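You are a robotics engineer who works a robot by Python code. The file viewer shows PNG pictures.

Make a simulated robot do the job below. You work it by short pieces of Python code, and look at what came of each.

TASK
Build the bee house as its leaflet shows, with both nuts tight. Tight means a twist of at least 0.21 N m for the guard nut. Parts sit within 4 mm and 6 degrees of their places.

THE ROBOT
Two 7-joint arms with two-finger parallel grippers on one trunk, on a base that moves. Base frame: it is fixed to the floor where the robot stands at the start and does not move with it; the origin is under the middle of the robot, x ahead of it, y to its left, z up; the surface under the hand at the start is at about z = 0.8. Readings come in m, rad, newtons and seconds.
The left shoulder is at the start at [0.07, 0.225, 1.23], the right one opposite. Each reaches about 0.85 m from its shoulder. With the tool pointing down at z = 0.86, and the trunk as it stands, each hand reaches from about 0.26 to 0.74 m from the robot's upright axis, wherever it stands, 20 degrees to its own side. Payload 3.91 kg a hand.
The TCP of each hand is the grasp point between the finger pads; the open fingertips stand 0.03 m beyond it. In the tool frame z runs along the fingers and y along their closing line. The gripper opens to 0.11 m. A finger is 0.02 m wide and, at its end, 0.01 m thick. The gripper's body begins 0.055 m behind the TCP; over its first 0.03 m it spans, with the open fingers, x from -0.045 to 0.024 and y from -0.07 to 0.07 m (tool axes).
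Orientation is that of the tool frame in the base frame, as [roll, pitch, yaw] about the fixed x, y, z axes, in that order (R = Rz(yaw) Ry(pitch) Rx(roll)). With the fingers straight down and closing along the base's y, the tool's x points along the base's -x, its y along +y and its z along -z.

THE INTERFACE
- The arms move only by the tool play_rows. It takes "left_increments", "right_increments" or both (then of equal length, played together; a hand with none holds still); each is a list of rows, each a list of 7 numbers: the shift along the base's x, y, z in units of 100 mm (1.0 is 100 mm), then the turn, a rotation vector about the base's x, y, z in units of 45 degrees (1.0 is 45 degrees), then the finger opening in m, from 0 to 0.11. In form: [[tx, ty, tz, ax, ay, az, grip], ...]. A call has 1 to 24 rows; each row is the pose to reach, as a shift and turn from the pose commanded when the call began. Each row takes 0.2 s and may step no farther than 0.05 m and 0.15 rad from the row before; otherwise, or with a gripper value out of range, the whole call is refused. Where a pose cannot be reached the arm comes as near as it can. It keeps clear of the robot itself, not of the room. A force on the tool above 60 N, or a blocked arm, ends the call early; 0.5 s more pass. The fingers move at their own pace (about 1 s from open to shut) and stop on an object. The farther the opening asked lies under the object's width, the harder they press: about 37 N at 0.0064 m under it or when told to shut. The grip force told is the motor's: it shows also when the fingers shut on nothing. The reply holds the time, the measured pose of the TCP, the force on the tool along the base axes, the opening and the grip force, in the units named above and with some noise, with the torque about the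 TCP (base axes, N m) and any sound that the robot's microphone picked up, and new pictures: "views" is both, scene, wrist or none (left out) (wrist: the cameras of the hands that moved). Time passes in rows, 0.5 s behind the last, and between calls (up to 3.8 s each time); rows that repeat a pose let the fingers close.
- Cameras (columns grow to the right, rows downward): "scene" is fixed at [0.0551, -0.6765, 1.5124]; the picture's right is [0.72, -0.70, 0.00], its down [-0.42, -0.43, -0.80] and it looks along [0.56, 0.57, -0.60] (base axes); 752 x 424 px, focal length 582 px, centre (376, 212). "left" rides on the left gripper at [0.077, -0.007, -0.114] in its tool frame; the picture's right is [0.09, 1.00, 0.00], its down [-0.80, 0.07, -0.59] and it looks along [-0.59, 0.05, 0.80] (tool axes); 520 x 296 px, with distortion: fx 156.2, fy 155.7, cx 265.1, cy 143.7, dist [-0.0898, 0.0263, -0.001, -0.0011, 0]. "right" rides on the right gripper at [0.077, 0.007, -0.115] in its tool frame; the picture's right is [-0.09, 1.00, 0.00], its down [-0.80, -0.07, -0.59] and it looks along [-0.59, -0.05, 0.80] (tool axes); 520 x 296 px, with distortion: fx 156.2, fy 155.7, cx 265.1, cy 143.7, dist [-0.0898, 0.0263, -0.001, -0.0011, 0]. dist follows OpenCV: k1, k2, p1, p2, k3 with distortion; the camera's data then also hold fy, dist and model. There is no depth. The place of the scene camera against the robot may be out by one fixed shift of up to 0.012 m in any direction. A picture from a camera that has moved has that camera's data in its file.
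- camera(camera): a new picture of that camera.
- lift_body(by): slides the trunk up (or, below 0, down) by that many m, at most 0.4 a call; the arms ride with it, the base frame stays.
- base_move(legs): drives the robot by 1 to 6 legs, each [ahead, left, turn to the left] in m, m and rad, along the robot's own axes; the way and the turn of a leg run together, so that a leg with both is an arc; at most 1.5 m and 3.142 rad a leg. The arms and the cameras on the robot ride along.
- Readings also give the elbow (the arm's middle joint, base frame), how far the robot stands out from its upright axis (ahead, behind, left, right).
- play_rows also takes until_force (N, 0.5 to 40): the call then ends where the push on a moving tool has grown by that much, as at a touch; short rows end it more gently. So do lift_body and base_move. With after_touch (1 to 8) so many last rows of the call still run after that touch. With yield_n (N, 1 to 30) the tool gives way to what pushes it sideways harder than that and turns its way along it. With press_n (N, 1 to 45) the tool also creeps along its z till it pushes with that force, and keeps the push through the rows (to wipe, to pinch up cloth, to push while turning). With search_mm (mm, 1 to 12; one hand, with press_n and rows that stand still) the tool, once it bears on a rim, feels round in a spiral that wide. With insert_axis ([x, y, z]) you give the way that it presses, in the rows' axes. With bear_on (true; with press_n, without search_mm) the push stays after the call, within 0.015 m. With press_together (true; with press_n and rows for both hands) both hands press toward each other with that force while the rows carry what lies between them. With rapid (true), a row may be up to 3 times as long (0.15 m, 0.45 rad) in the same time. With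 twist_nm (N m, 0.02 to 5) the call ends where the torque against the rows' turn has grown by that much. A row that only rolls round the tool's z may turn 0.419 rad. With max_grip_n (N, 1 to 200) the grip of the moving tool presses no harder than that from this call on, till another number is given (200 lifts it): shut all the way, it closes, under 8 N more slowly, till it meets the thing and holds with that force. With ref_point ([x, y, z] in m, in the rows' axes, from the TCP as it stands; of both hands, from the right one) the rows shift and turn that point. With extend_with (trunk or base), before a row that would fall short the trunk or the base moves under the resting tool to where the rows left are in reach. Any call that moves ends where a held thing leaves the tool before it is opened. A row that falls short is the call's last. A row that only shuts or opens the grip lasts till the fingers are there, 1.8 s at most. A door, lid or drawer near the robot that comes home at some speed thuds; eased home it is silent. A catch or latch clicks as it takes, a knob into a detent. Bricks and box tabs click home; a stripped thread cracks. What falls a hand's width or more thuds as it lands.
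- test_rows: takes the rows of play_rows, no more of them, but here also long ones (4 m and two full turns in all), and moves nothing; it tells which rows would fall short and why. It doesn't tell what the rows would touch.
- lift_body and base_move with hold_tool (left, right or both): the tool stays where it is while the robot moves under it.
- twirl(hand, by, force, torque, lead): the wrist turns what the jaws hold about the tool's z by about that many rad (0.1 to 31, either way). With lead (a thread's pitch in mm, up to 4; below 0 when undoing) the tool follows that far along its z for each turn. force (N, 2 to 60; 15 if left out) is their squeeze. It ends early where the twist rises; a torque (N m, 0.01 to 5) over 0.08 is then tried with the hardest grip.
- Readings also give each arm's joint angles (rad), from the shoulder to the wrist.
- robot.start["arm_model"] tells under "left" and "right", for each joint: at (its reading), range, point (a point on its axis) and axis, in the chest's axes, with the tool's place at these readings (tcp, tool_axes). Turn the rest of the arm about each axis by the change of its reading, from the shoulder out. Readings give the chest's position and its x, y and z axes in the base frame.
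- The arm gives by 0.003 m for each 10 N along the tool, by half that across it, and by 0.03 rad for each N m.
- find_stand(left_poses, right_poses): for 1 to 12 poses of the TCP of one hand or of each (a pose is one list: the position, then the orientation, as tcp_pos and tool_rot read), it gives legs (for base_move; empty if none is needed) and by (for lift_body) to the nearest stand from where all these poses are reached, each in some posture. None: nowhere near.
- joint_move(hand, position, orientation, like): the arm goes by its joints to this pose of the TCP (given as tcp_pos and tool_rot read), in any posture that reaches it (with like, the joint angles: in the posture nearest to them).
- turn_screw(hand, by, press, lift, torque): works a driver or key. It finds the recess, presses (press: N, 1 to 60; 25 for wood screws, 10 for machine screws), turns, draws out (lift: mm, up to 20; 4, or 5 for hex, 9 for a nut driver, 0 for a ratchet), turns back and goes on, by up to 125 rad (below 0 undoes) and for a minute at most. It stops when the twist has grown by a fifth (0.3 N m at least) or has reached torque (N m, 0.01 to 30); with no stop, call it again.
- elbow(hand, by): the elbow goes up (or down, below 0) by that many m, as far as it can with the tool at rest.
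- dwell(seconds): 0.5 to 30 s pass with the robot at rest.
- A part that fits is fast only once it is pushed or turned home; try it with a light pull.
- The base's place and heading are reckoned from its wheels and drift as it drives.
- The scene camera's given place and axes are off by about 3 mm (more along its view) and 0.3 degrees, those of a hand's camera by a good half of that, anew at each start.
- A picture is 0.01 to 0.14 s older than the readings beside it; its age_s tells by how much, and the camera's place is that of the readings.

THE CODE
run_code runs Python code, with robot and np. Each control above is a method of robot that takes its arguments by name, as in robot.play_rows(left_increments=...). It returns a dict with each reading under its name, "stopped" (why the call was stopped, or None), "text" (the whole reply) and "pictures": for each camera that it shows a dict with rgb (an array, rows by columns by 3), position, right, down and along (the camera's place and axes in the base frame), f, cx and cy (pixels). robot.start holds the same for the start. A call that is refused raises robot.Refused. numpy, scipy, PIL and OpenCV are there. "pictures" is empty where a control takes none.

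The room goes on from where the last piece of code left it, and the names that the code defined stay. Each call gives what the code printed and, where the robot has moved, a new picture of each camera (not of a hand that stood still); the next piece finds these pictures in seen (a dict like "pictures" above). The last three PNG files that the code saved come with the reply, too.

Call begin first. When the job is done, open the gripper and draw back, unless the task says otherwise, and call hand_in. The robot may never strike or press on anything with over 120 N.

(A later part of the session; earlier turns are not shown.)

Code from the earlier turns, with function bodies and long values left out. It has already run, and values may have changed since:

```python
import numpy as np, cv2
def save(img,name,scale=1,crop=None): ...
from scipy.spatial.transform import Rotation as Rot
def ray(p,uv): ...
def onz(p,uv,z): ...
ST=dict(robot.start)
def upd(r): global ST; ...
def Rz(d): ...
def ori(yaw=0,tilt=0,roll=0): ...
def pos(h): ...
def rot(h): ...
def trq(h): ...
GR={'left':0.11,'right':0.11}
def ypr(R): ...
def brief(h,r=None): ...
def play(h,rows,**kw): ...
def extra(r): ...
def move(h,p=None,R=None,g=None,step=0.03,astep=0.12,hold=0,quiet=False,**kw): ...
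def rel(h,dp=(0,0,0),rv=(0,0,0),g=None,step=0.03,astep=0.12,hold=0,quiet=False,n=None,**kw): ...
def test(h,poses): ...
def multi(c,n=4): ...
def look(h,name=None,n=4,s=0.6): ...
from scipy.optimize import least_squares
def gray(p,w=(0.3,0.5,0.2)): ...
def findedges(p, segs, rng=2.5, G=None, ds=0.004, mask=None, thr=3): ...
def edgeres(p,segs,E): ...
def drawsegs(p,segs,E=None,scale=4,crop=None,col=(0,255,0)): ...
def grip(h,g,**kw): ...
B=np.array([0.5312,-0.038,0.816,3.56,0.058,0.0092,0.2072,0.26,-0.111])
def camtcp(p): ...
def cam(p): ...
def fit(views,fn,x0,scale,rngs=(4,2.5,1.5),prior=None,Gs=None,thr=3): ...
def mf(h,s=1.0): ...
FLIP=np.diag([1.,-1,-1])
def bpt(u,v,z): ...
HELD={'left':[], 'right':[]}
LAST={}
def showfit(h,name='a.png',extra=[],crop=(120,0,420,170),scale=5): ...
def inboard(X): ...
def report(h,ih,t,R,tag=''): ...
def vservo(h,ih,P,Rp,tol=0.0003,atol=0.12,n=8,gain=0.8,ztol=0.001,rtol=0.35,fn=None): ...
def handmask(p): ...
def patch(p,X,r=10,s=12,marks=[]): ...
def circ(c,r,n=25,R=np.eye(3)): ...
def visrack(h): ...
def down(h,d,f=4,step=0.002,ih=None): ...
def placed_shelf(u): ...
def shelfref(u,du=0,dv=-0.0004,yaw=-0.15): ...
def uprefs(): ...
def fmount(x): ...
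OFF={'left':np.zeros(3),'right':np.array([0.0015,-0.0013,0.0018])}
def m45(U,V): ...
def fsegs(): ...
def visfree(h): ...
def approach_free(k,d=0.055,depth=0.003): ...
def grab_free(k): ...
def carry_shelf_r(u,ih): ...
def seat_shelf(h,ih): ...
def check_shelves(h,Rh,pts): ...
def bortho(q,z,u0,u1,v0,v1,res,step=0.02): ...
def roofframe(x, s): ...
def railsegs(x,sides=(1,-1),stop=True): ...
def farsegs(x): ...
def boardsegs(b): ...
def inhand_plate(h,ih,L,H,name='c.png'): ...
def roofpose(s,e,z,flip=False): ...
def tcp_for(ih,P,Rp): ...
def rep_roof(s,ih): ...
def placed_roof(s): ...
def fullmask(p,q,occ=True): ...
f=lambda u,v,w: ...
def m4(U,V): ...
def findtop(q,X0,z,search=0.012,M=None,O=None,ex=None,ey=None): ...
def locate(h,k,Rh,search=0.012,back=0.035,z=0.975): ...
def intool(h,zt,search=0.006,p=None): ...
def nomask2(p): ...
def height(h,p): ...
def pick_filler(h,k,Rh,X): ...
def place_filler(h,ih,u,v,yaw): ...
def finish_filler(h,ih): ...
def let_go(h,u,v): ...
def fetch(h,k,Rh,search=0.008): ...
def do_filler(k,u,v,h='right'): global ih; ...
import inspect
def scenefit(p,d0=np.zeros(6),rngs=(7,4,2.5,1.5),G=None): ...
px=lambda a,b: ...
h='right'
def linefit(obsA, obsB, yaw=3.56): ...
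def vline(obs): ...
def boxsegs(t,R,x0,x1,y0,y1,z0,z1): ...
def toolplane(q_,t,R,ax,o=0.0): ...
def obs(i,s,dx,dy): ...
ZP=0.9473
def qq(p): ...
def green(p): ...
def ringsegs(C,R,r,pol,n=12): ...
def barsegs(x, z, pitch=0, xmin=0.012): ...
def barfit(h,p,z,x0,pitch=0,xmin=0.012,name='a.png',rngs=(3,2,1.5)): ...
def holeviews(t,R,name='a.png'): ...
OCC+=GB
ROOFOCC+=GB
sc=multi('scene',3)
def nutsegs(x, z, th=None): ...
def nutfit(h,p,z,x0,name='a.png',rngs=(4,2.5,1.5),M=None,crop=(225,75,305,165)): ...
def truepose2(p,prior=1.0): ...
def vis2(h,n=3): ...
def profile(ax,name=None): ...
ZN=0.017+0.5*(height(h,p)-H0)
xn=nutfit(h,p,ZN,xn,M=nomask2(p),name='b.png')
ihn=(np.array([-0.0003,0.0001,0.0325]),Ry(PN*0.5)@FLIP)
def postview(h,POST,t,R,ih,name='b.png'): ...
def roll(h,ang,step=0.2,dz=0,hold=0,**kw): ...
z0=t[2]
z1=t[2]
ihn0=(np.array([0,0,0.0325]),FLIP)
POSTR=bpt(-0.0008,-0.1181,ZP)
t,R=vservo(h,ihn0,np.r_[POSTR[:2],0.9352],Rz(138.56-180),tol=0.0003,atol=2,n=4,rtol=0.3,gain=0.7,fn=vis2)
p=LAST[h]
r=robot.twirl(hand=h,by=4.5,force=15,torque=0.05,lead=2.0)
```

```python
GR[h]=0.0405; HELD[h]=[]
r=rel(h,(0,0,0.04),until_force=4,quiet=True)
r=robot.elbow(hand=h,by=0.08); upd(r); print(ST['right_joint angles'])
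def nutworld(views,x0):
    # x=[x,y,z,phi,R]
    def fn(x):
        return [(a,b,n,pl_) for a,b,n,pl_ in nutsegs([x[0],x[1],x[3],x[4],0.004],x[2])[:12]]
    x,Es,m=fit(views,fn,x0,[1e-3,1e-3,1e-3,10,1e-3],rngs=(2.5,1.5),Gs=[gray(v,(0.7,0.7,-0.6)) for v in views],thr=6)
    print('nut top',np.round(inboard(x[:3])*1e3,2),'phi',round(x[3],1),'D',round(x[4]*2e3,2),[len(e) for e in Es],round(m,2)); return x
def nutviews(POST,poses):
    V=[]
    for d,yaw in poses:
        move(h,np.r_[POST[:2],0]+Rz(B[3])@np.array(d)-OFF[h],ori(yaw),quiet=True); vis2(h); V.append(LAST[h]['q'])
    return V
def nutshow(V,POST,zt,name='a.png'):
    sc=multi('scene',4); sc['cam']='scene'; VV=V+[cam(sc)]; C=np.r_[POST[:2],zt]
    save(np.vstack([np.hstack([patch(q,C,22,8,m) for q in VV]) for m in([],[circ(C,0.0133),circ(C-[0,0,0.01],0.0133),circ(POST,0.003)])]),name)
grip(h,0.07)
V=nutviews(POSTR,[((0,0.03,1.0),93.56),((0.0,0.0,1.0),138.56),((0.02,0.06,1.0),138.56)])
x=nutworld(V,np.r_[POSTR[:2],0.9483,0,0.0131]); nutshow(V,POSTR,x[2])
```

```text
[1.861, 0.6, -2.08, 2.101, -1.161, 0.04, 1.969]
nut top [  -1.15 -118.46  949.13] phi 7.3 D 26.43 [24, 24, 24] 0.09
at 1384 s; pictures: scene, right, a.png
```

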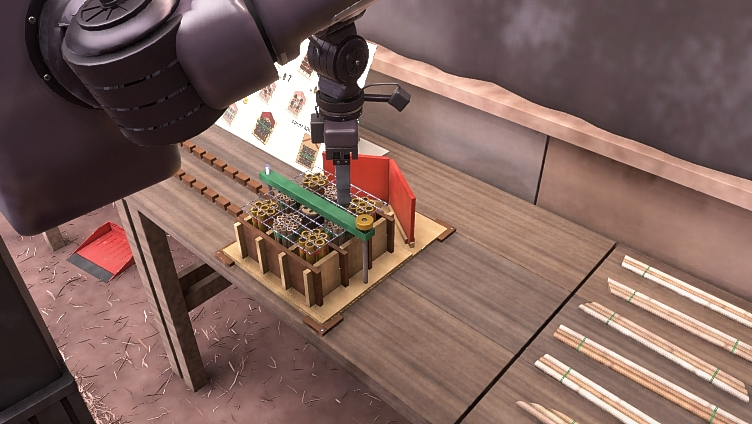

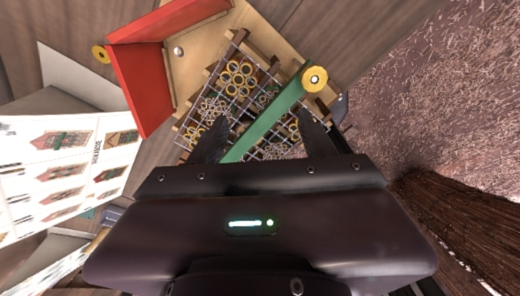

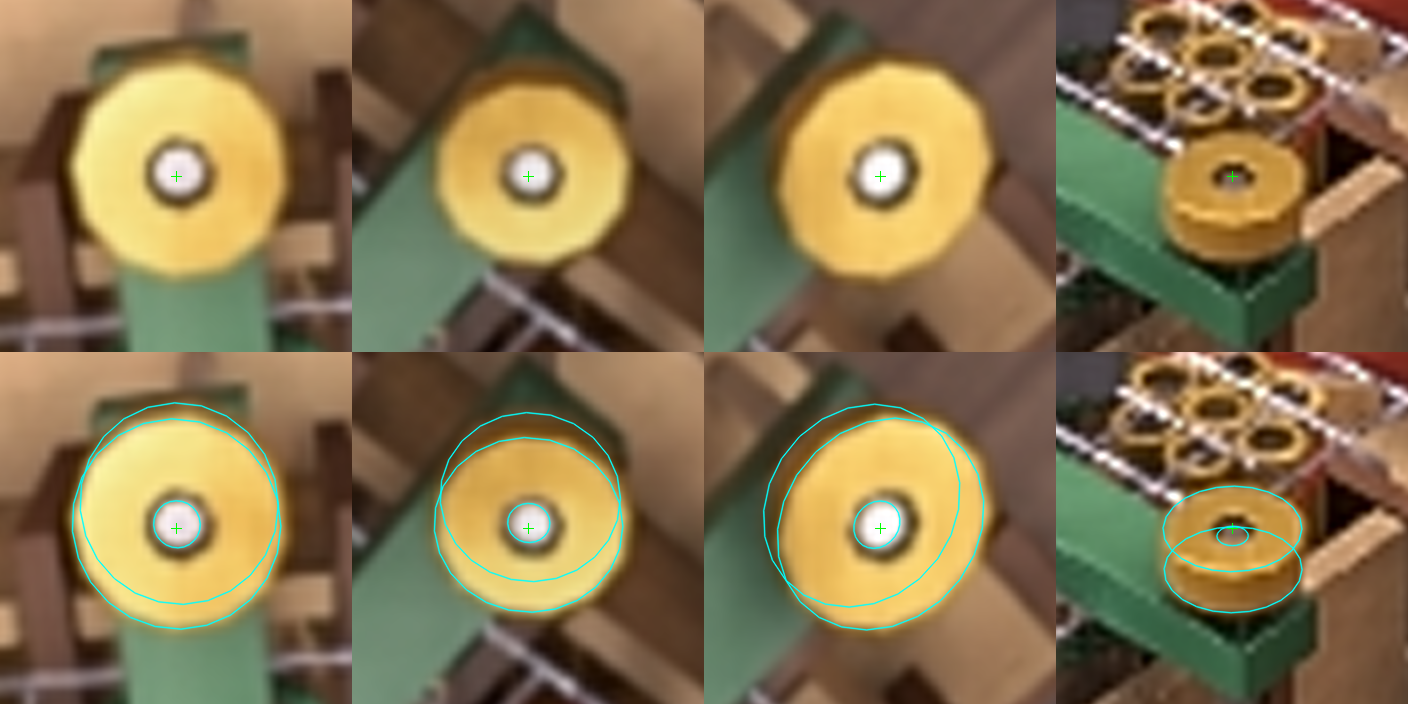

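```python
NUTR=x.copy(); POSTR=bpt(-0.0011,-0.1184,ZP)
b=(np.r_[POSTR[:2],0.942],np.eye(3),(0.014,0.014,0.008)); OCC.append(b); ROOFOCC.append(b)
move(h,(0.56,-0.12,1.04),ori(138.56),quiet=True)
r=robot.base_move(legs=[[0.09,0.13,0]]); upd(r); print(r['stopped'],ST['robot x, y, heading'],pos('left'),pos(h))
move(h,bpt(0.06,0.0,1.03),ori(138.56),quiet=True)
t,R=vis2(h); p=LAST[h]
print('off',np.round((t-p['tcp'])*1e3,1),np.round((t-camtcp(p)[0])*1e3,1),np.round(np.degrees(Rot.from_matrix(R@p['R'].T).as_rotvec()),2),len(p['E']))
showfit(h,crop=(60,0,460,170),scale=4)
```

```text
None [0.2479, 0.0963, 0.001] [0.5893 0.4619 1.0224] [0.6487 0.0113 1.0392]
off [-2.3 -3.7  2. ] [-1.5 -4.1  2.6] [ 0.02  0.04 -0.1 ] 88
at 1388 s; pictures: scene, right, left, a.png
```

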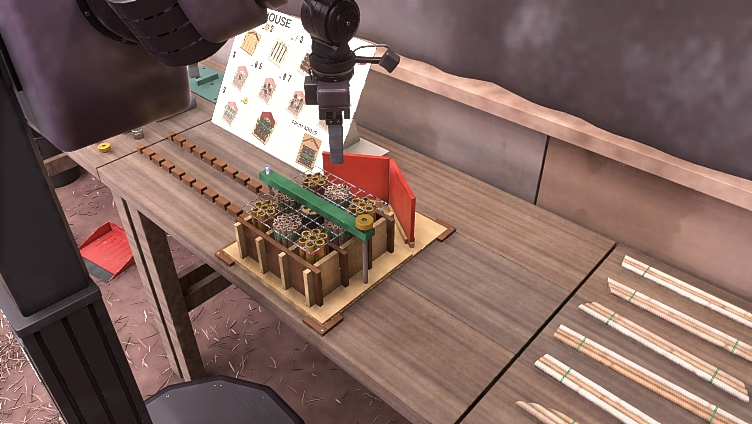

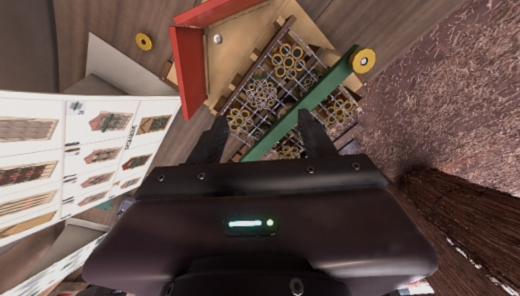

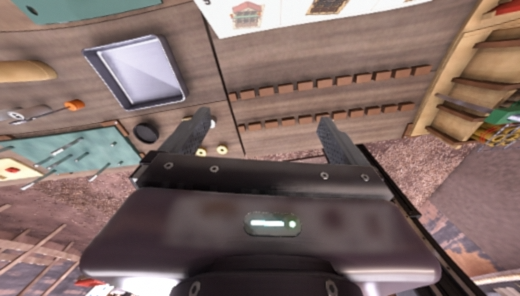

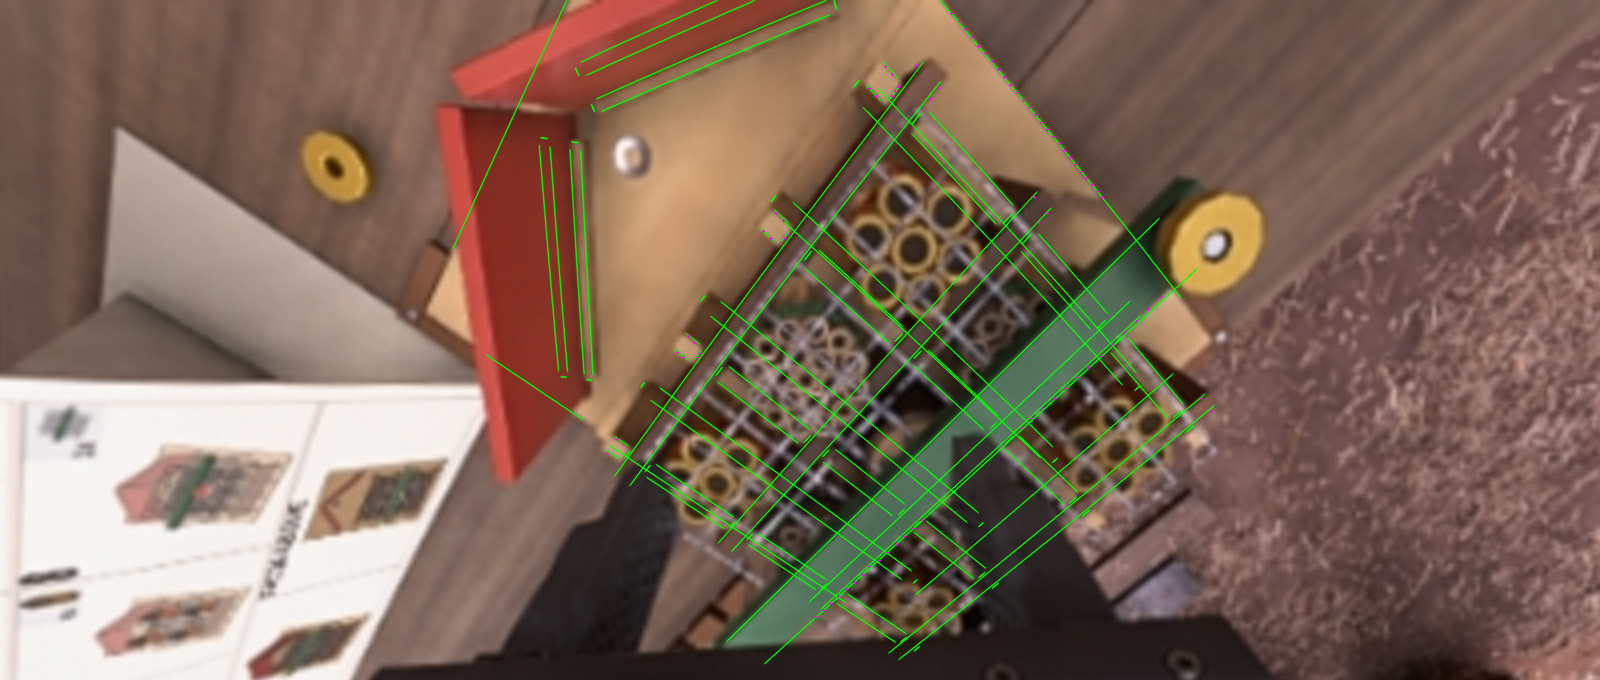

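```python
OFF['right']=np.array([-0.0019,-0.0039,0.0022])
q=LAST[h]['q']; qs=cam(dict(sc))
print('plate corner',inboard(onz(q,np.array([[89.3,31.5]]),0.802)[0]),inboard(onz(qs,np.array([[389.5,151]]),0.802)[0]))
print('plate edge',inboard(onz(q,np.array([[60+400/4,310/4]]),0.802)[0]))
print('sheet foot',inboard(onz(qs,np.array([[329,185]]),0.802)[0]))
print('nut',onz(q,np.array([[60+334/4-0.4,167/4-0.4]]),0.816)[0],inboard(onz(q,np.array([[60+334/4-0.4,167/4-0.4]]),0.816)[0]))
# top corner: scene ray against the plane of the edge seen by the hand
d1=ray(q,np.array([60,94.5]))[0]; d2=ray(q,np.array([170,95.5]))[0]; n=np.cross(d1,d2)
for uv in[(378,41),(362,90),(345,140)]:
    d=ray(qs,np.array(uv,float))[0]; X_=qs['position']+d*((q['position']-qs['position'])@n)/(d@n); print(inboard(X_))
sc=multi('scene',3); sc['cam']='scene'; save(sc['rgb'],'a.png',5,(280,20,440,200))
```

```text
plate corner [0.3585 0.1425 0.802 ] [0.3595 0.1406 0.802 ]
plate edge [0.2275 0.1408 0.802 ]
sheet foot [0.1712 0.1452 0.802 ]
nut [0.7953 0.0664 0.816 ] [0.2701 0.0878 0.816 ]
[0.2968 0.1205 1.0836]
[0.2424 0.1129 1.0036]
[0.1951 0.1167 0.9115]
at 1388 s; pictures: a.png
```

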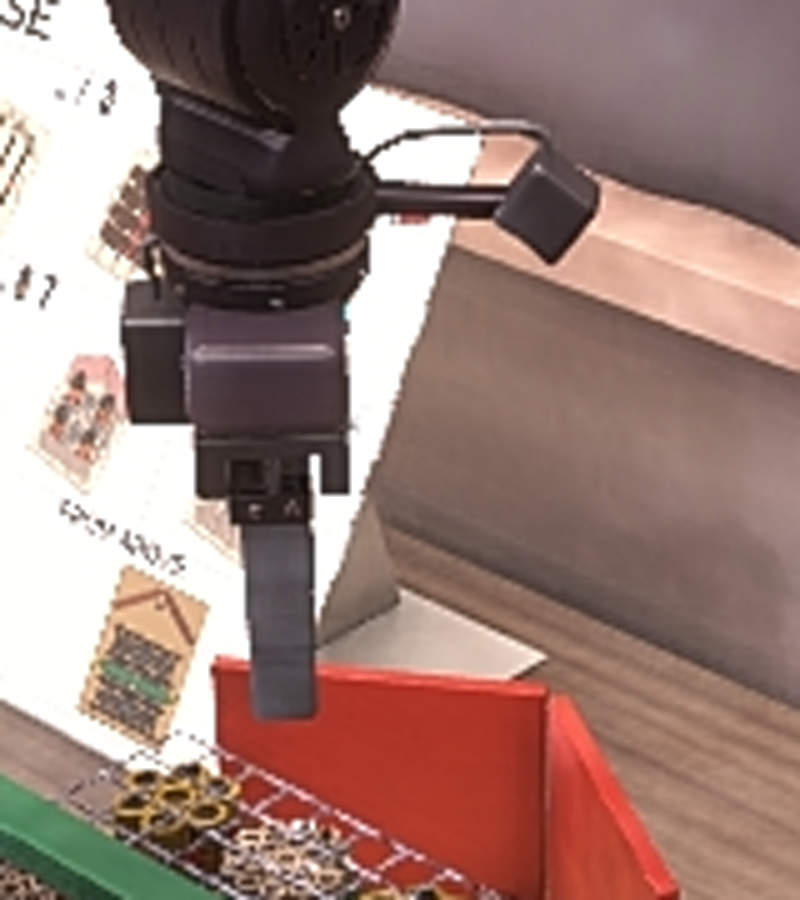

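```python
Rl=ori(93.56,15); NUT2=bpt(0.2701,0.0878,0.816)
path=[(bpt(0.20,0.0,1.02),Rl),(bpt(0.268,0.02,0.99),Rl),(bpt(0.27,0.06,0.90),Rl),(bpt(0.27,0.083,0.835),Rl)]
r=test(h,path)
def raysatv(q,uv,v):
    d=ray(q,np.array(uv,float))[0]; n=Rz(B[3])[:,1]; return q['position']+d*((bpt(0,v,0)-q['position'])@n)/(d@n)
if 'every row' in r['text']:
    move(h,*path[0],g=0.045,quiet=True); p0=look(h); move(h,path[1][0]-OFF[h],Rl,until_force=4); p1=look(h)
    S=[(raysatv(qs,(378,41),0.141),raysatv(qs,(329,185),0.141),0,0)]; print(inboard(S[0][0]),inboard(S[0][1]))
    save(np.vstack([drawsegs(qq(p),S,None,3)[:700] for p in(p0,p1)]),'a.png'); print(ST['right_joint angles'],ST['right_elbow'])
```

```text
every row is in reach
right t 1395.2 p [0.8005 0.0004 0.987 ] ytr [93.37 14.84 -0.21] F [0.  1.  0.4] T [-0.03  0.02  0.02] w 0.0458 gf 0.1 stop None
  >> right joints allow a turn about the tool's z of: [2.269, -4.189]
[0.3196 0.141  1.0718] [0.1674 0.141  0.8059]
[1.738, 0.452, -2.119, 1.414, -0.897, 0.367, 0.979] [0.5911, -0.2402, 1.3632]
at 1396 s; pictures: scene, right, a.png
```

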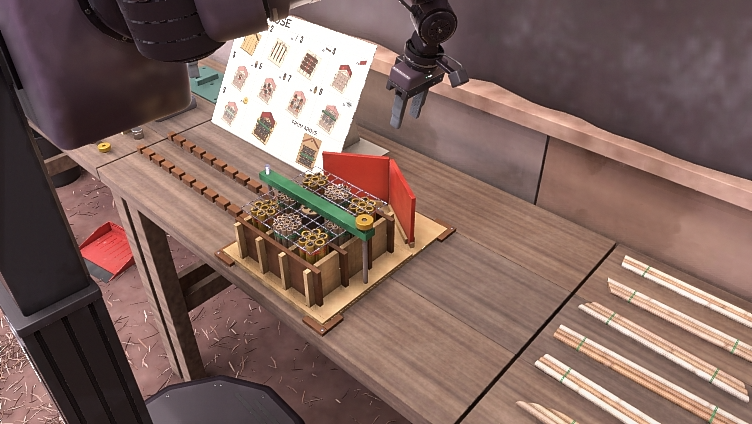

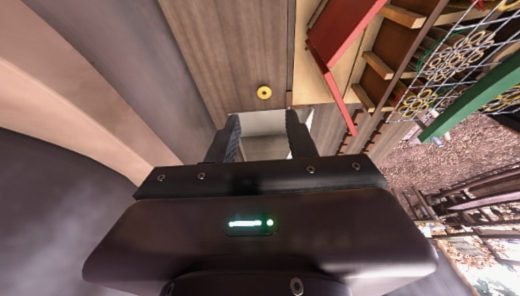

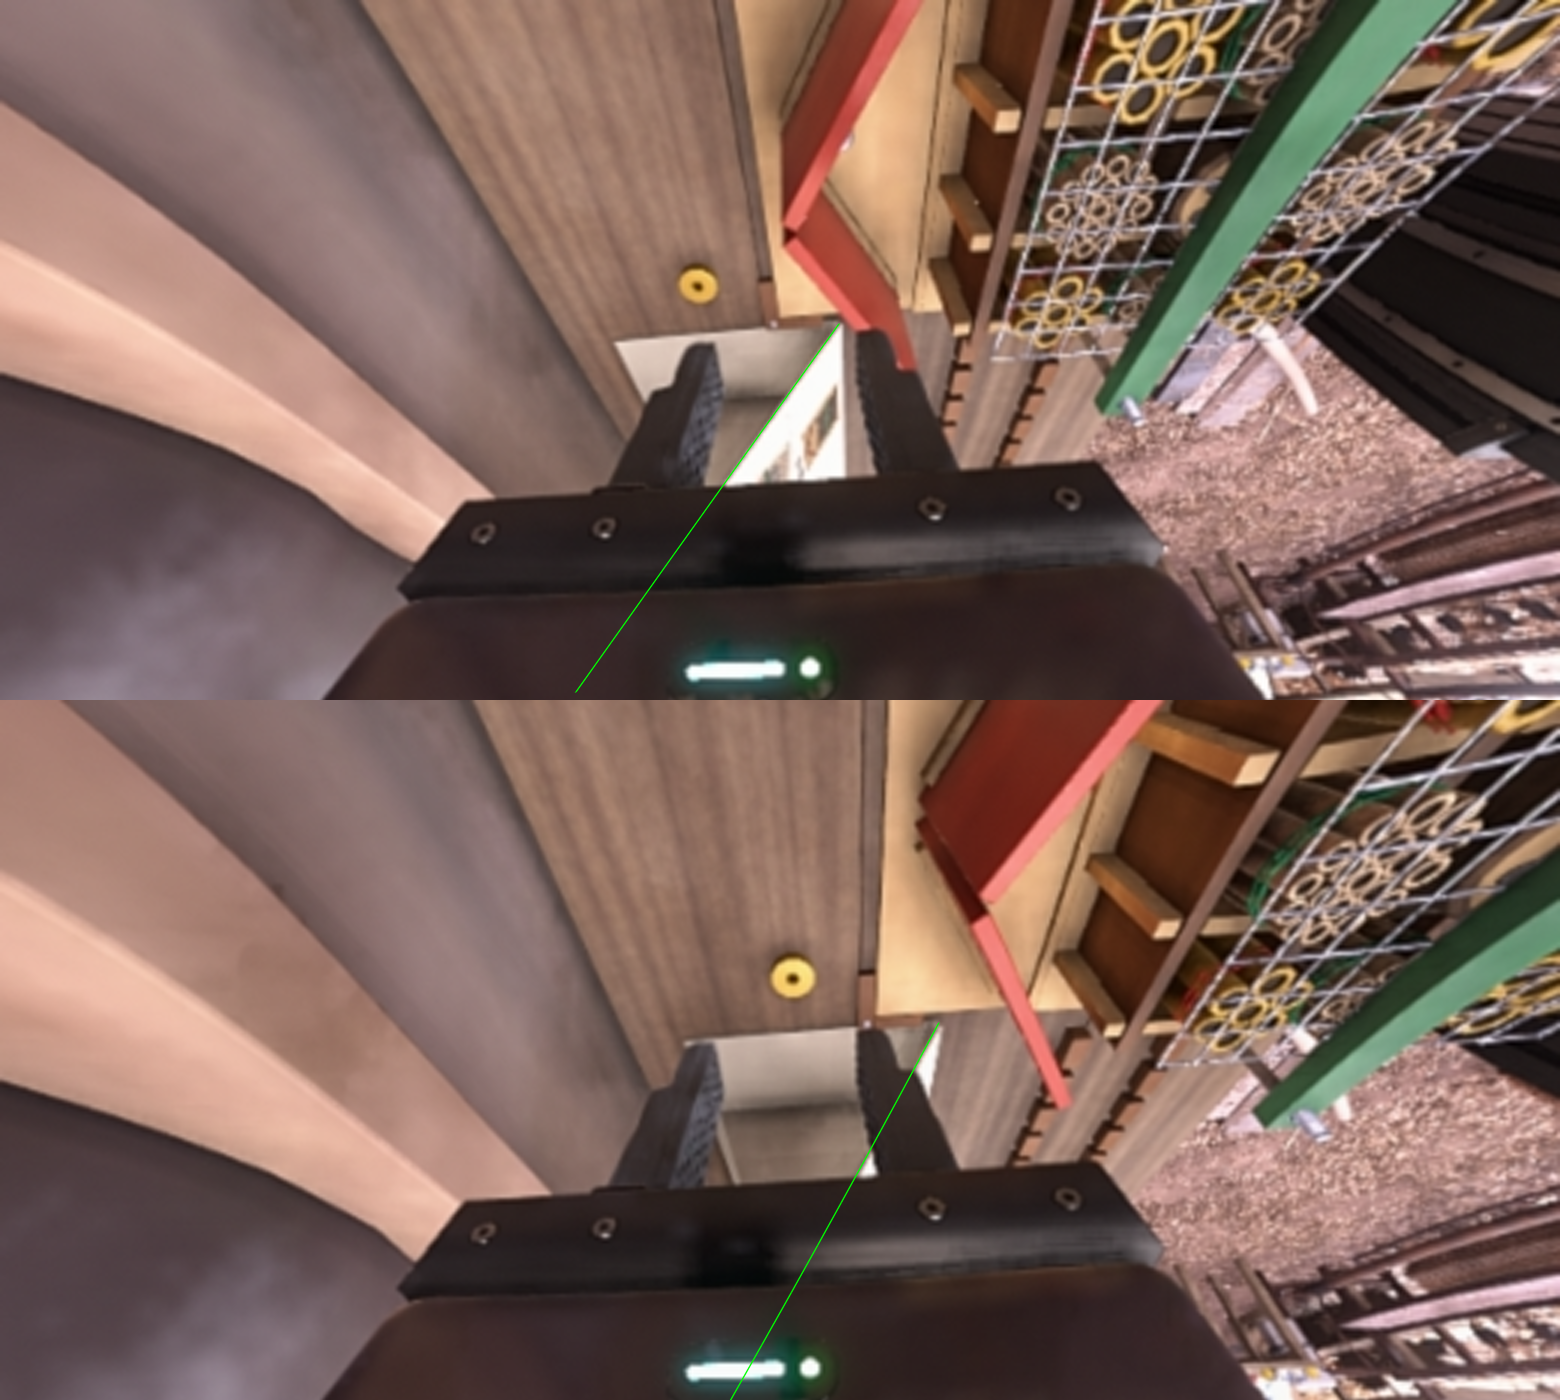

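```python
r=move(h,bpt(0.270,0.068,0.885)-OFF[h],Rl,until_force=4)
def findnut(h,X0,name='a.png'):
    p=look(h,n=3); q=qq(p); x=np.r_[X0[:2],0,0.0132,0.004]; G=gray(p,(0.45,0.55,0.0)); M=handmask(p); z=X0[2]
    for rg in(4,2.5,1.5):
        E=findedges(q,nutsegs(x,z),rg,G=G,mask=M,ds=0.001,thr=6)
        x=least_squares(lambda x:np.r_[edgeres(q,nutsegs(x,z),E),0.02*x[2]],x,loss='soft_l1',f_scale=0.3,x_scale=[1e-3,1e-3,3,1e-3,1e-3]).x
    print('nut at',np.round(inboard(np.r_[x[:2],z])*1e3,1),'phi',round(x[2],1),'D',round(x[3]*2e3,1),'d',round(x[4]*2e3,1),len(E))
    save(drawsegs(q,nutsegs(x,z),E,8,(215,60,315,165)),name); return np.r_[x[:2],z],x[2]
if not r['stopped']:
    N2,phi=findnut(h,NUT2)
    T=N2-[0,0,0.005]-0.0255*Rl[:,2]
    r=move(h,T-0.018*Rl[:,2]-OFF[h],Rl,g=0.042,until_force=4)
    N2,phi=findnut(h,N2)
```

```text
right t 1401.0 p [0.7984 0.0497 0.8828] ytr [93.88 14.84 -0.09] F [-0.8 -1.2  0.2] T [ 0.01  0.01 -0.02] w 0.0458 gf 0.1 stop None
  >> right joints allow a turn about the tool's z of: [2.618, -4.189]
nut at [269.2  88.2 816. ] phi -1.9 D 27.3 d 7.6 84
right t 1403.4 p [0.7968 0.0593 0.8508] ytr [93.2  15.01  0.32] F [0.4 0.9 0.1] T [-0.02  0.02 -0.03] w 0.0425 gf 0.0 stop None
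  >> right joints allow a turn about the tool's z of: [3.665, -4.189]
nut at [268.7  85.9 816. ] phi -2.1 D 27.0 d 7.9 84
at 1404 s; pictures: scene, right, a.png
```

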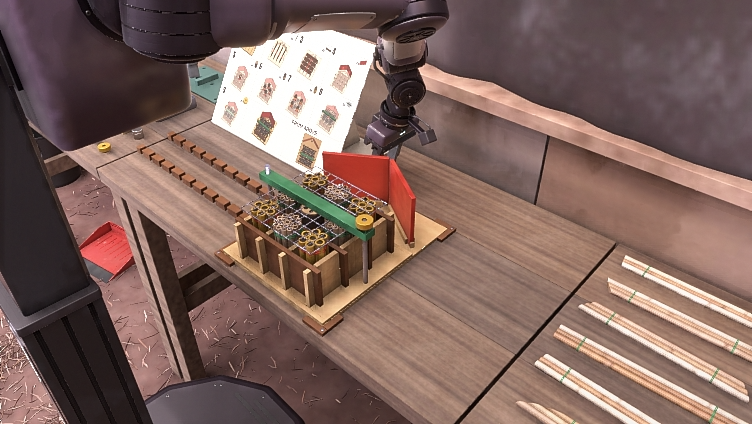

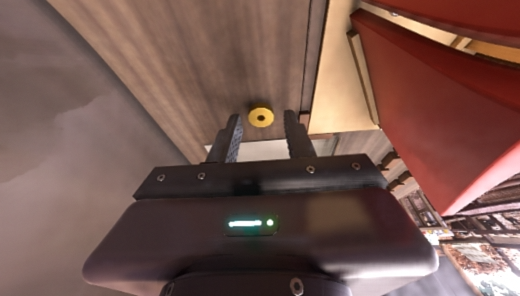

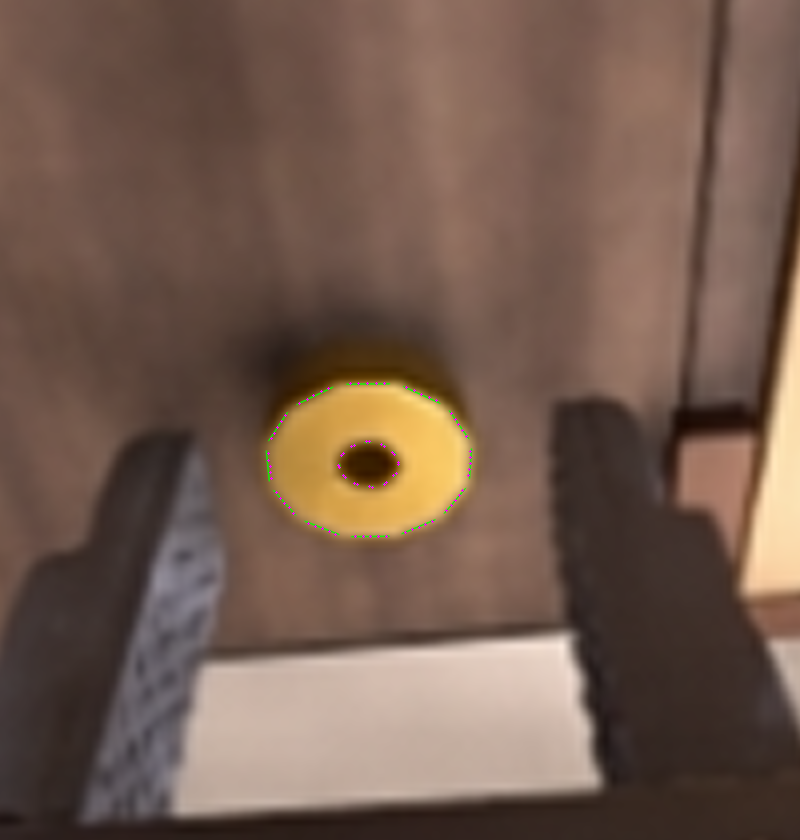

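```python
T=N2-[0,0,0.005]-0.0255*Rl[:,2]-0.001*Rz(B[3])[:,1]
r=move(h,T-OFF[h]+[0,0,0.001],Rl,until_force=2.5)
if not r['stopped']:
    grip(h,0.034); grip(h,0.0,max_grip_n=200); rel(h,hold=1,quiet=True); brief(h)
    p=look(h); Rgrab=p['R']; Hgrab=height(h,p); save(p['rgb'],'a.png',8,(215,60,315,165))
    r=rel(h,-0.04*Rl[:,2],until_force=6)
    r=move(h,bpt(0.268,0.02,0.99)-OFF[h],Rl,until_force=5)
    p=look(h); save(p['rgb'],'b.png',8,(215,60,315,165))
```

```text
right t 1405.0 p [0.7957 0.0596 0.8339] ytr [93.88 15.13 -0.03] F [ 0.   0.1 -0.3] T [ 0.01  0.   -0.01] w 0.0425 gf 0.1 stop None
  >> right joints allow a turn about the tool's z of: [3.84, -4.189]
right t 1407.1 p [0.7946 0.0594 0.8345] ytr [93.88 15.13  0.09] F [ 0.  -0.1  0.8] T [0.02 0.   0.01] w 0.025 gf 36.3 stop None
right t 1410.3 p [0.7956 0.0523 0.874 ] ytr [93.88 15.01  0.09] F [-0.1  0.1 -0.9] T [ 0.    0.02 -0.02] w 0.025 gf 37.0 stop None
  >> right joints allow a turn about the tool's z of: [3.491, -4.189]
right t 1415.7 p [0.8002 0.0033 0.9863] ytr [93.31 15.13  0.15] F [ 0.3  0.3 -0.2] T [0.01 0.01 0.02] w 0.025 gf 37.1 stop None
  >> right joints allow a turn about the tool's z of: [2.269, -4.189]
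at 1416 s; pictures: scene, right, a.png, b.png
```

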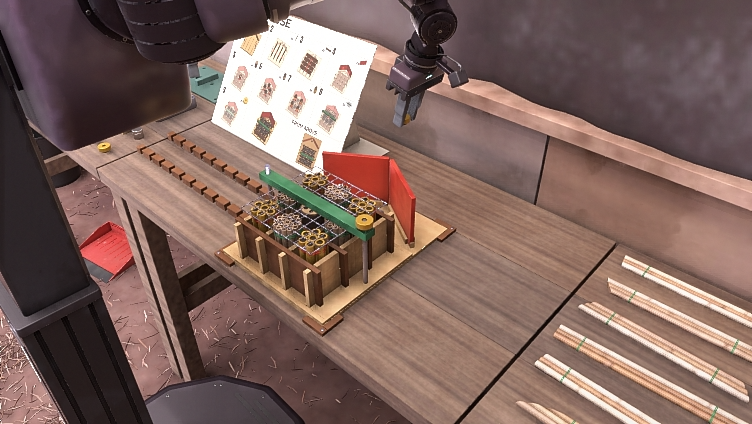

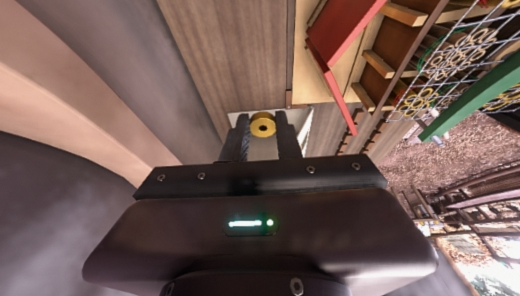

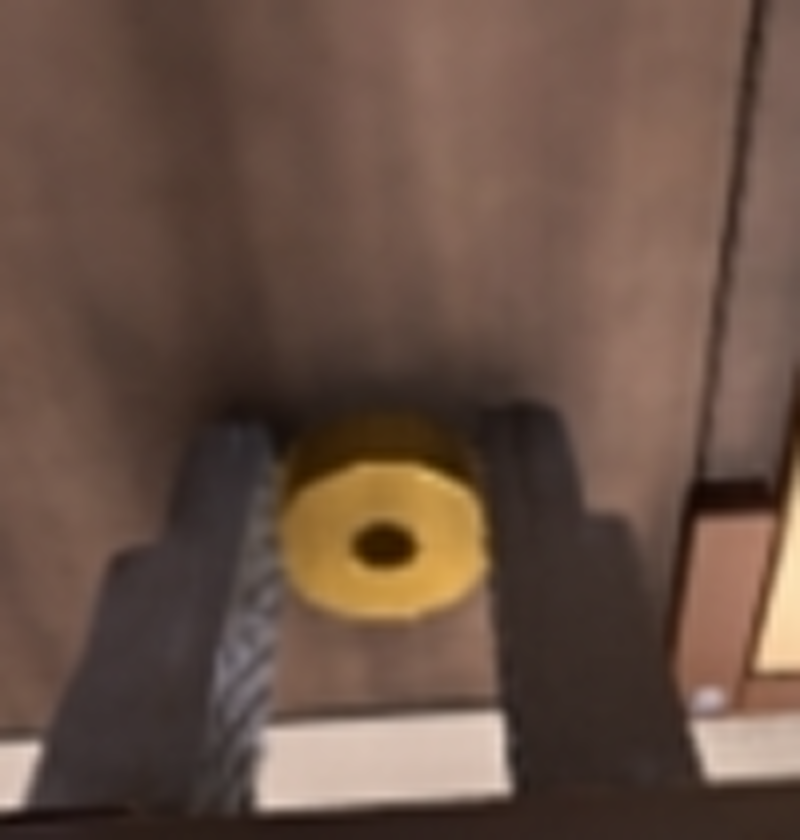

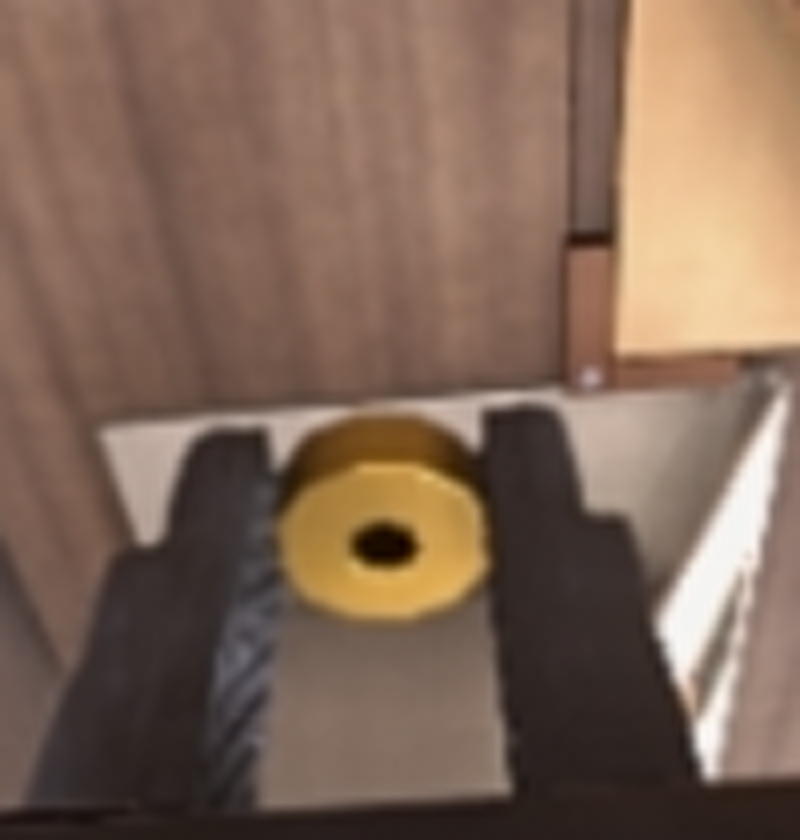

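```python
move(h,(0.68,-0.08,1.03),Rl,quiet=True)
r=robot.base_move(legs=[[-0.085,-0.055,0]]); upd(r); print(r['stopped'],ST['robot x, y, heading'],pos('left'),pos(h))
HELD[h]=[(np.array([0,0,0.0245]),np.eye(3),(0.015,0.0135,0.011))]
move(h,bpt(0.06,-0.02,1.03),ori(138.56),quiet=True)
for i in range(2):
    t,R=vis2(h); p=LAST[h]; OFF[h]=t-0.5*(p['tcp']+camtcp(p)[0])
    print('off',np.round((t-p['tcp'])*1e3,1),np.round((t-camtcp(p)[0])*1e3,1),np.round(np.degrees(Rot.from_matrix(R@p['R'].T).as_rotvec()),2),len(p['E']))
showfit(h,crop=(60,0,460,170),scale=4)
Rp_=ori(160,15.13)
path=[((0.58,-0.29,1.02),Rp_),((0.58,-0.30,0.85),Rp_),((0.58,-0.30,0.83),Rp_)]
r=test(h,path)
if 'every row' in r['text']:
    for P,R in path[:2]: move(h,P,R,quiet=True)
    s=down(h,0.022,f=2.5,step=0.001); brief(h)
    p=look(h); save(p['rgb'],'b.png',8,(215,60,315,165)); print(height(h,p),Hgrab)
```

```text
None [0.158, 0.0438, 0.004] [0.5042 0.4056 1.023 ] [ 0.5945 -0.1367  1.0319]
off [-2.2 -3.   3.3] [-0.9 -3.1  2.4] [ 0.19 -0.3  -0.15] 93
off [-2.  -2.9  3.3] [-0.7 -2.9  2.5] [ 0.15 -0.26 -0.19] 93
every row is in reach
stopped [ 0.09 -0.15  0.85] [0.02 0.03 0.  ]
right t 1431.4 p [ 0.5784 -0.3025  0.8347] ytr [160.12  15.07  -0.21] F [ 0.1 -0.9  1.2] T [0.02 0.03 0.  ] w 0.025 gf 37.4 stop None
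0.8364010739883189 0.8354926101554736
at 1432 s; pictures: scene, right, left, a.png, b.png
```

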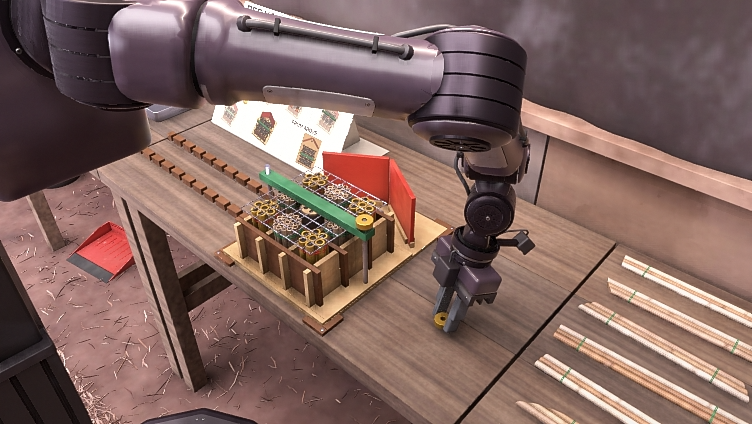

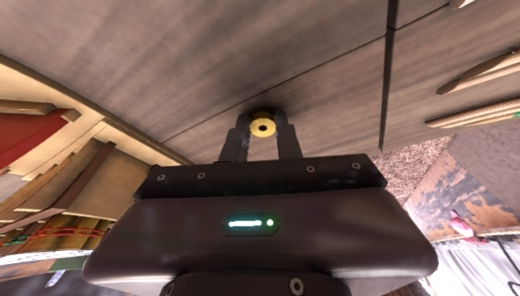

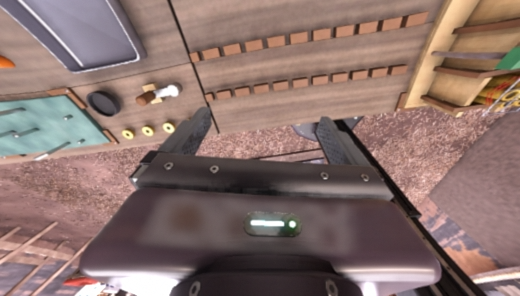

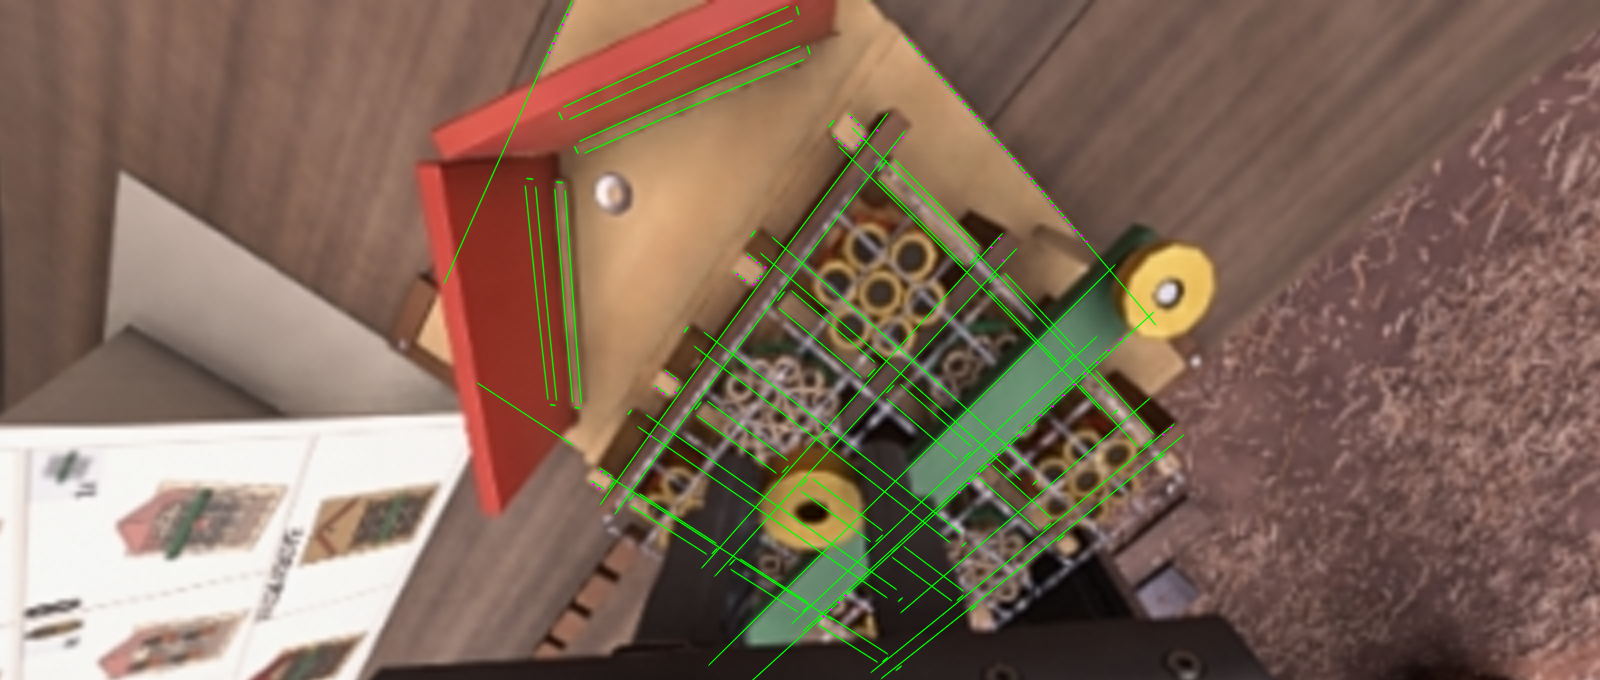

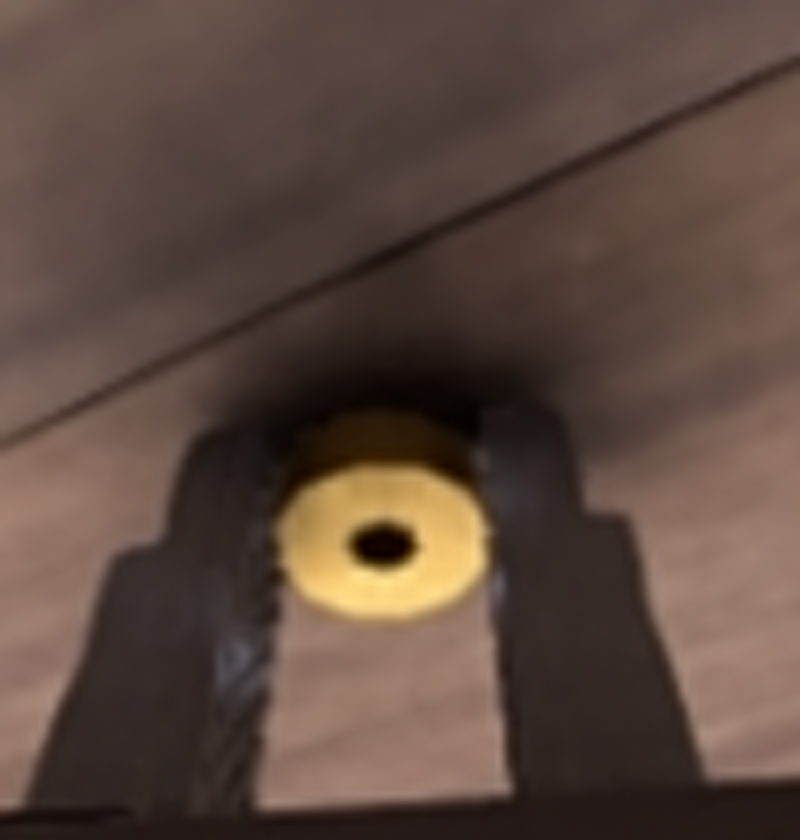

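```python
Nc=pos(h)+rot(h)@np.array([-0.001,0,0.022])
grip(h,0.042); HELD[h]=[]; rel(h,(0,0,0.02),until_force=4,quiet=True)
move(h,np.r_[Nc[:2],0.852],ori(160),quiet=True)
p=look(h); z=height(h,p)-0.8165; xn=nutfit(h,p,z,[0,0,-10,0.0132,0.004],name=None)
R=rot(h); rel(h,R@np.array([xn[0],xn[1],0.008]),until_force=3,quiet=True)
s=down(h,0.02,f=2.5,step=0.001); brief(h)
p=look(h); HT=height(h,p); xn=nutfit(h,p,0.0147,[0,0,xn[2],0.0132,0.004],name='b.png')
R=rot(h); rel(h,R@np.array([xn[0],xn[1],-0.0027]),quiet=True)
for i in range(5):
    p=look(h); z=0.0147+height(h,p)-HT; xn=nutfit(h,p,z,[0,0,xn[2],0.0132,0.004]); e=ypr(p['R']); print(np.round(e,2))
    if np.abs(xn[:2]).max()<0.0004: break
    R=rot(h); rel(h,R@np.array([xn[0],xn[1],0.0])*0.8,quiet=True)
```

```text
nut [-4.61  0.85] z 37.5 phi -11.8 D 26.52 d 8.08 84 0.09
stopped [-0.14 -0.66  1.42] [-0.04  0.01  0.04]
right t 1441.8 p [ 0.5697 -0.2981  0.8292] ytr [160.06  -0.11  -0.09] F [0.  0.1 1.6] T [-0.04  0.01  0.04] w 0.0421 gf 0.1 stop None
nut [-0.2   0.25] z 14.7 phi -21.6 D 26.16 d 8.19 84 0.08
nut [-0.55 -0.13] z 17.0 phi -22.1 D 26.11 d 8.17 84 0.09
[160.06  -0.11  -0.21]
nut [-0.41 -0.18] z 17.9 phi -23.0 D 26.19 d 8.24 84 0.09
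[160.06  -0.11  -0.21]
nut [0.19 0.6 ] z 17.8 phi -22.4 D 26.2 d 8.15 84 0.1
[160.06  -0.11  -0.21]
nut [ 0.39 -0.64] z 17.7 phi -22.5 D 26.13 d 8.19 84 0.09
[160.06  -0.11  -0.21]
nut [0.49 0.2 ] z 17.1 phi -22.8 D 26.2 d 8.17 84 0.09
[160.06  -0.11  -0.21]
at 1448 s; pictures: scene, right, b.png, a.png
```

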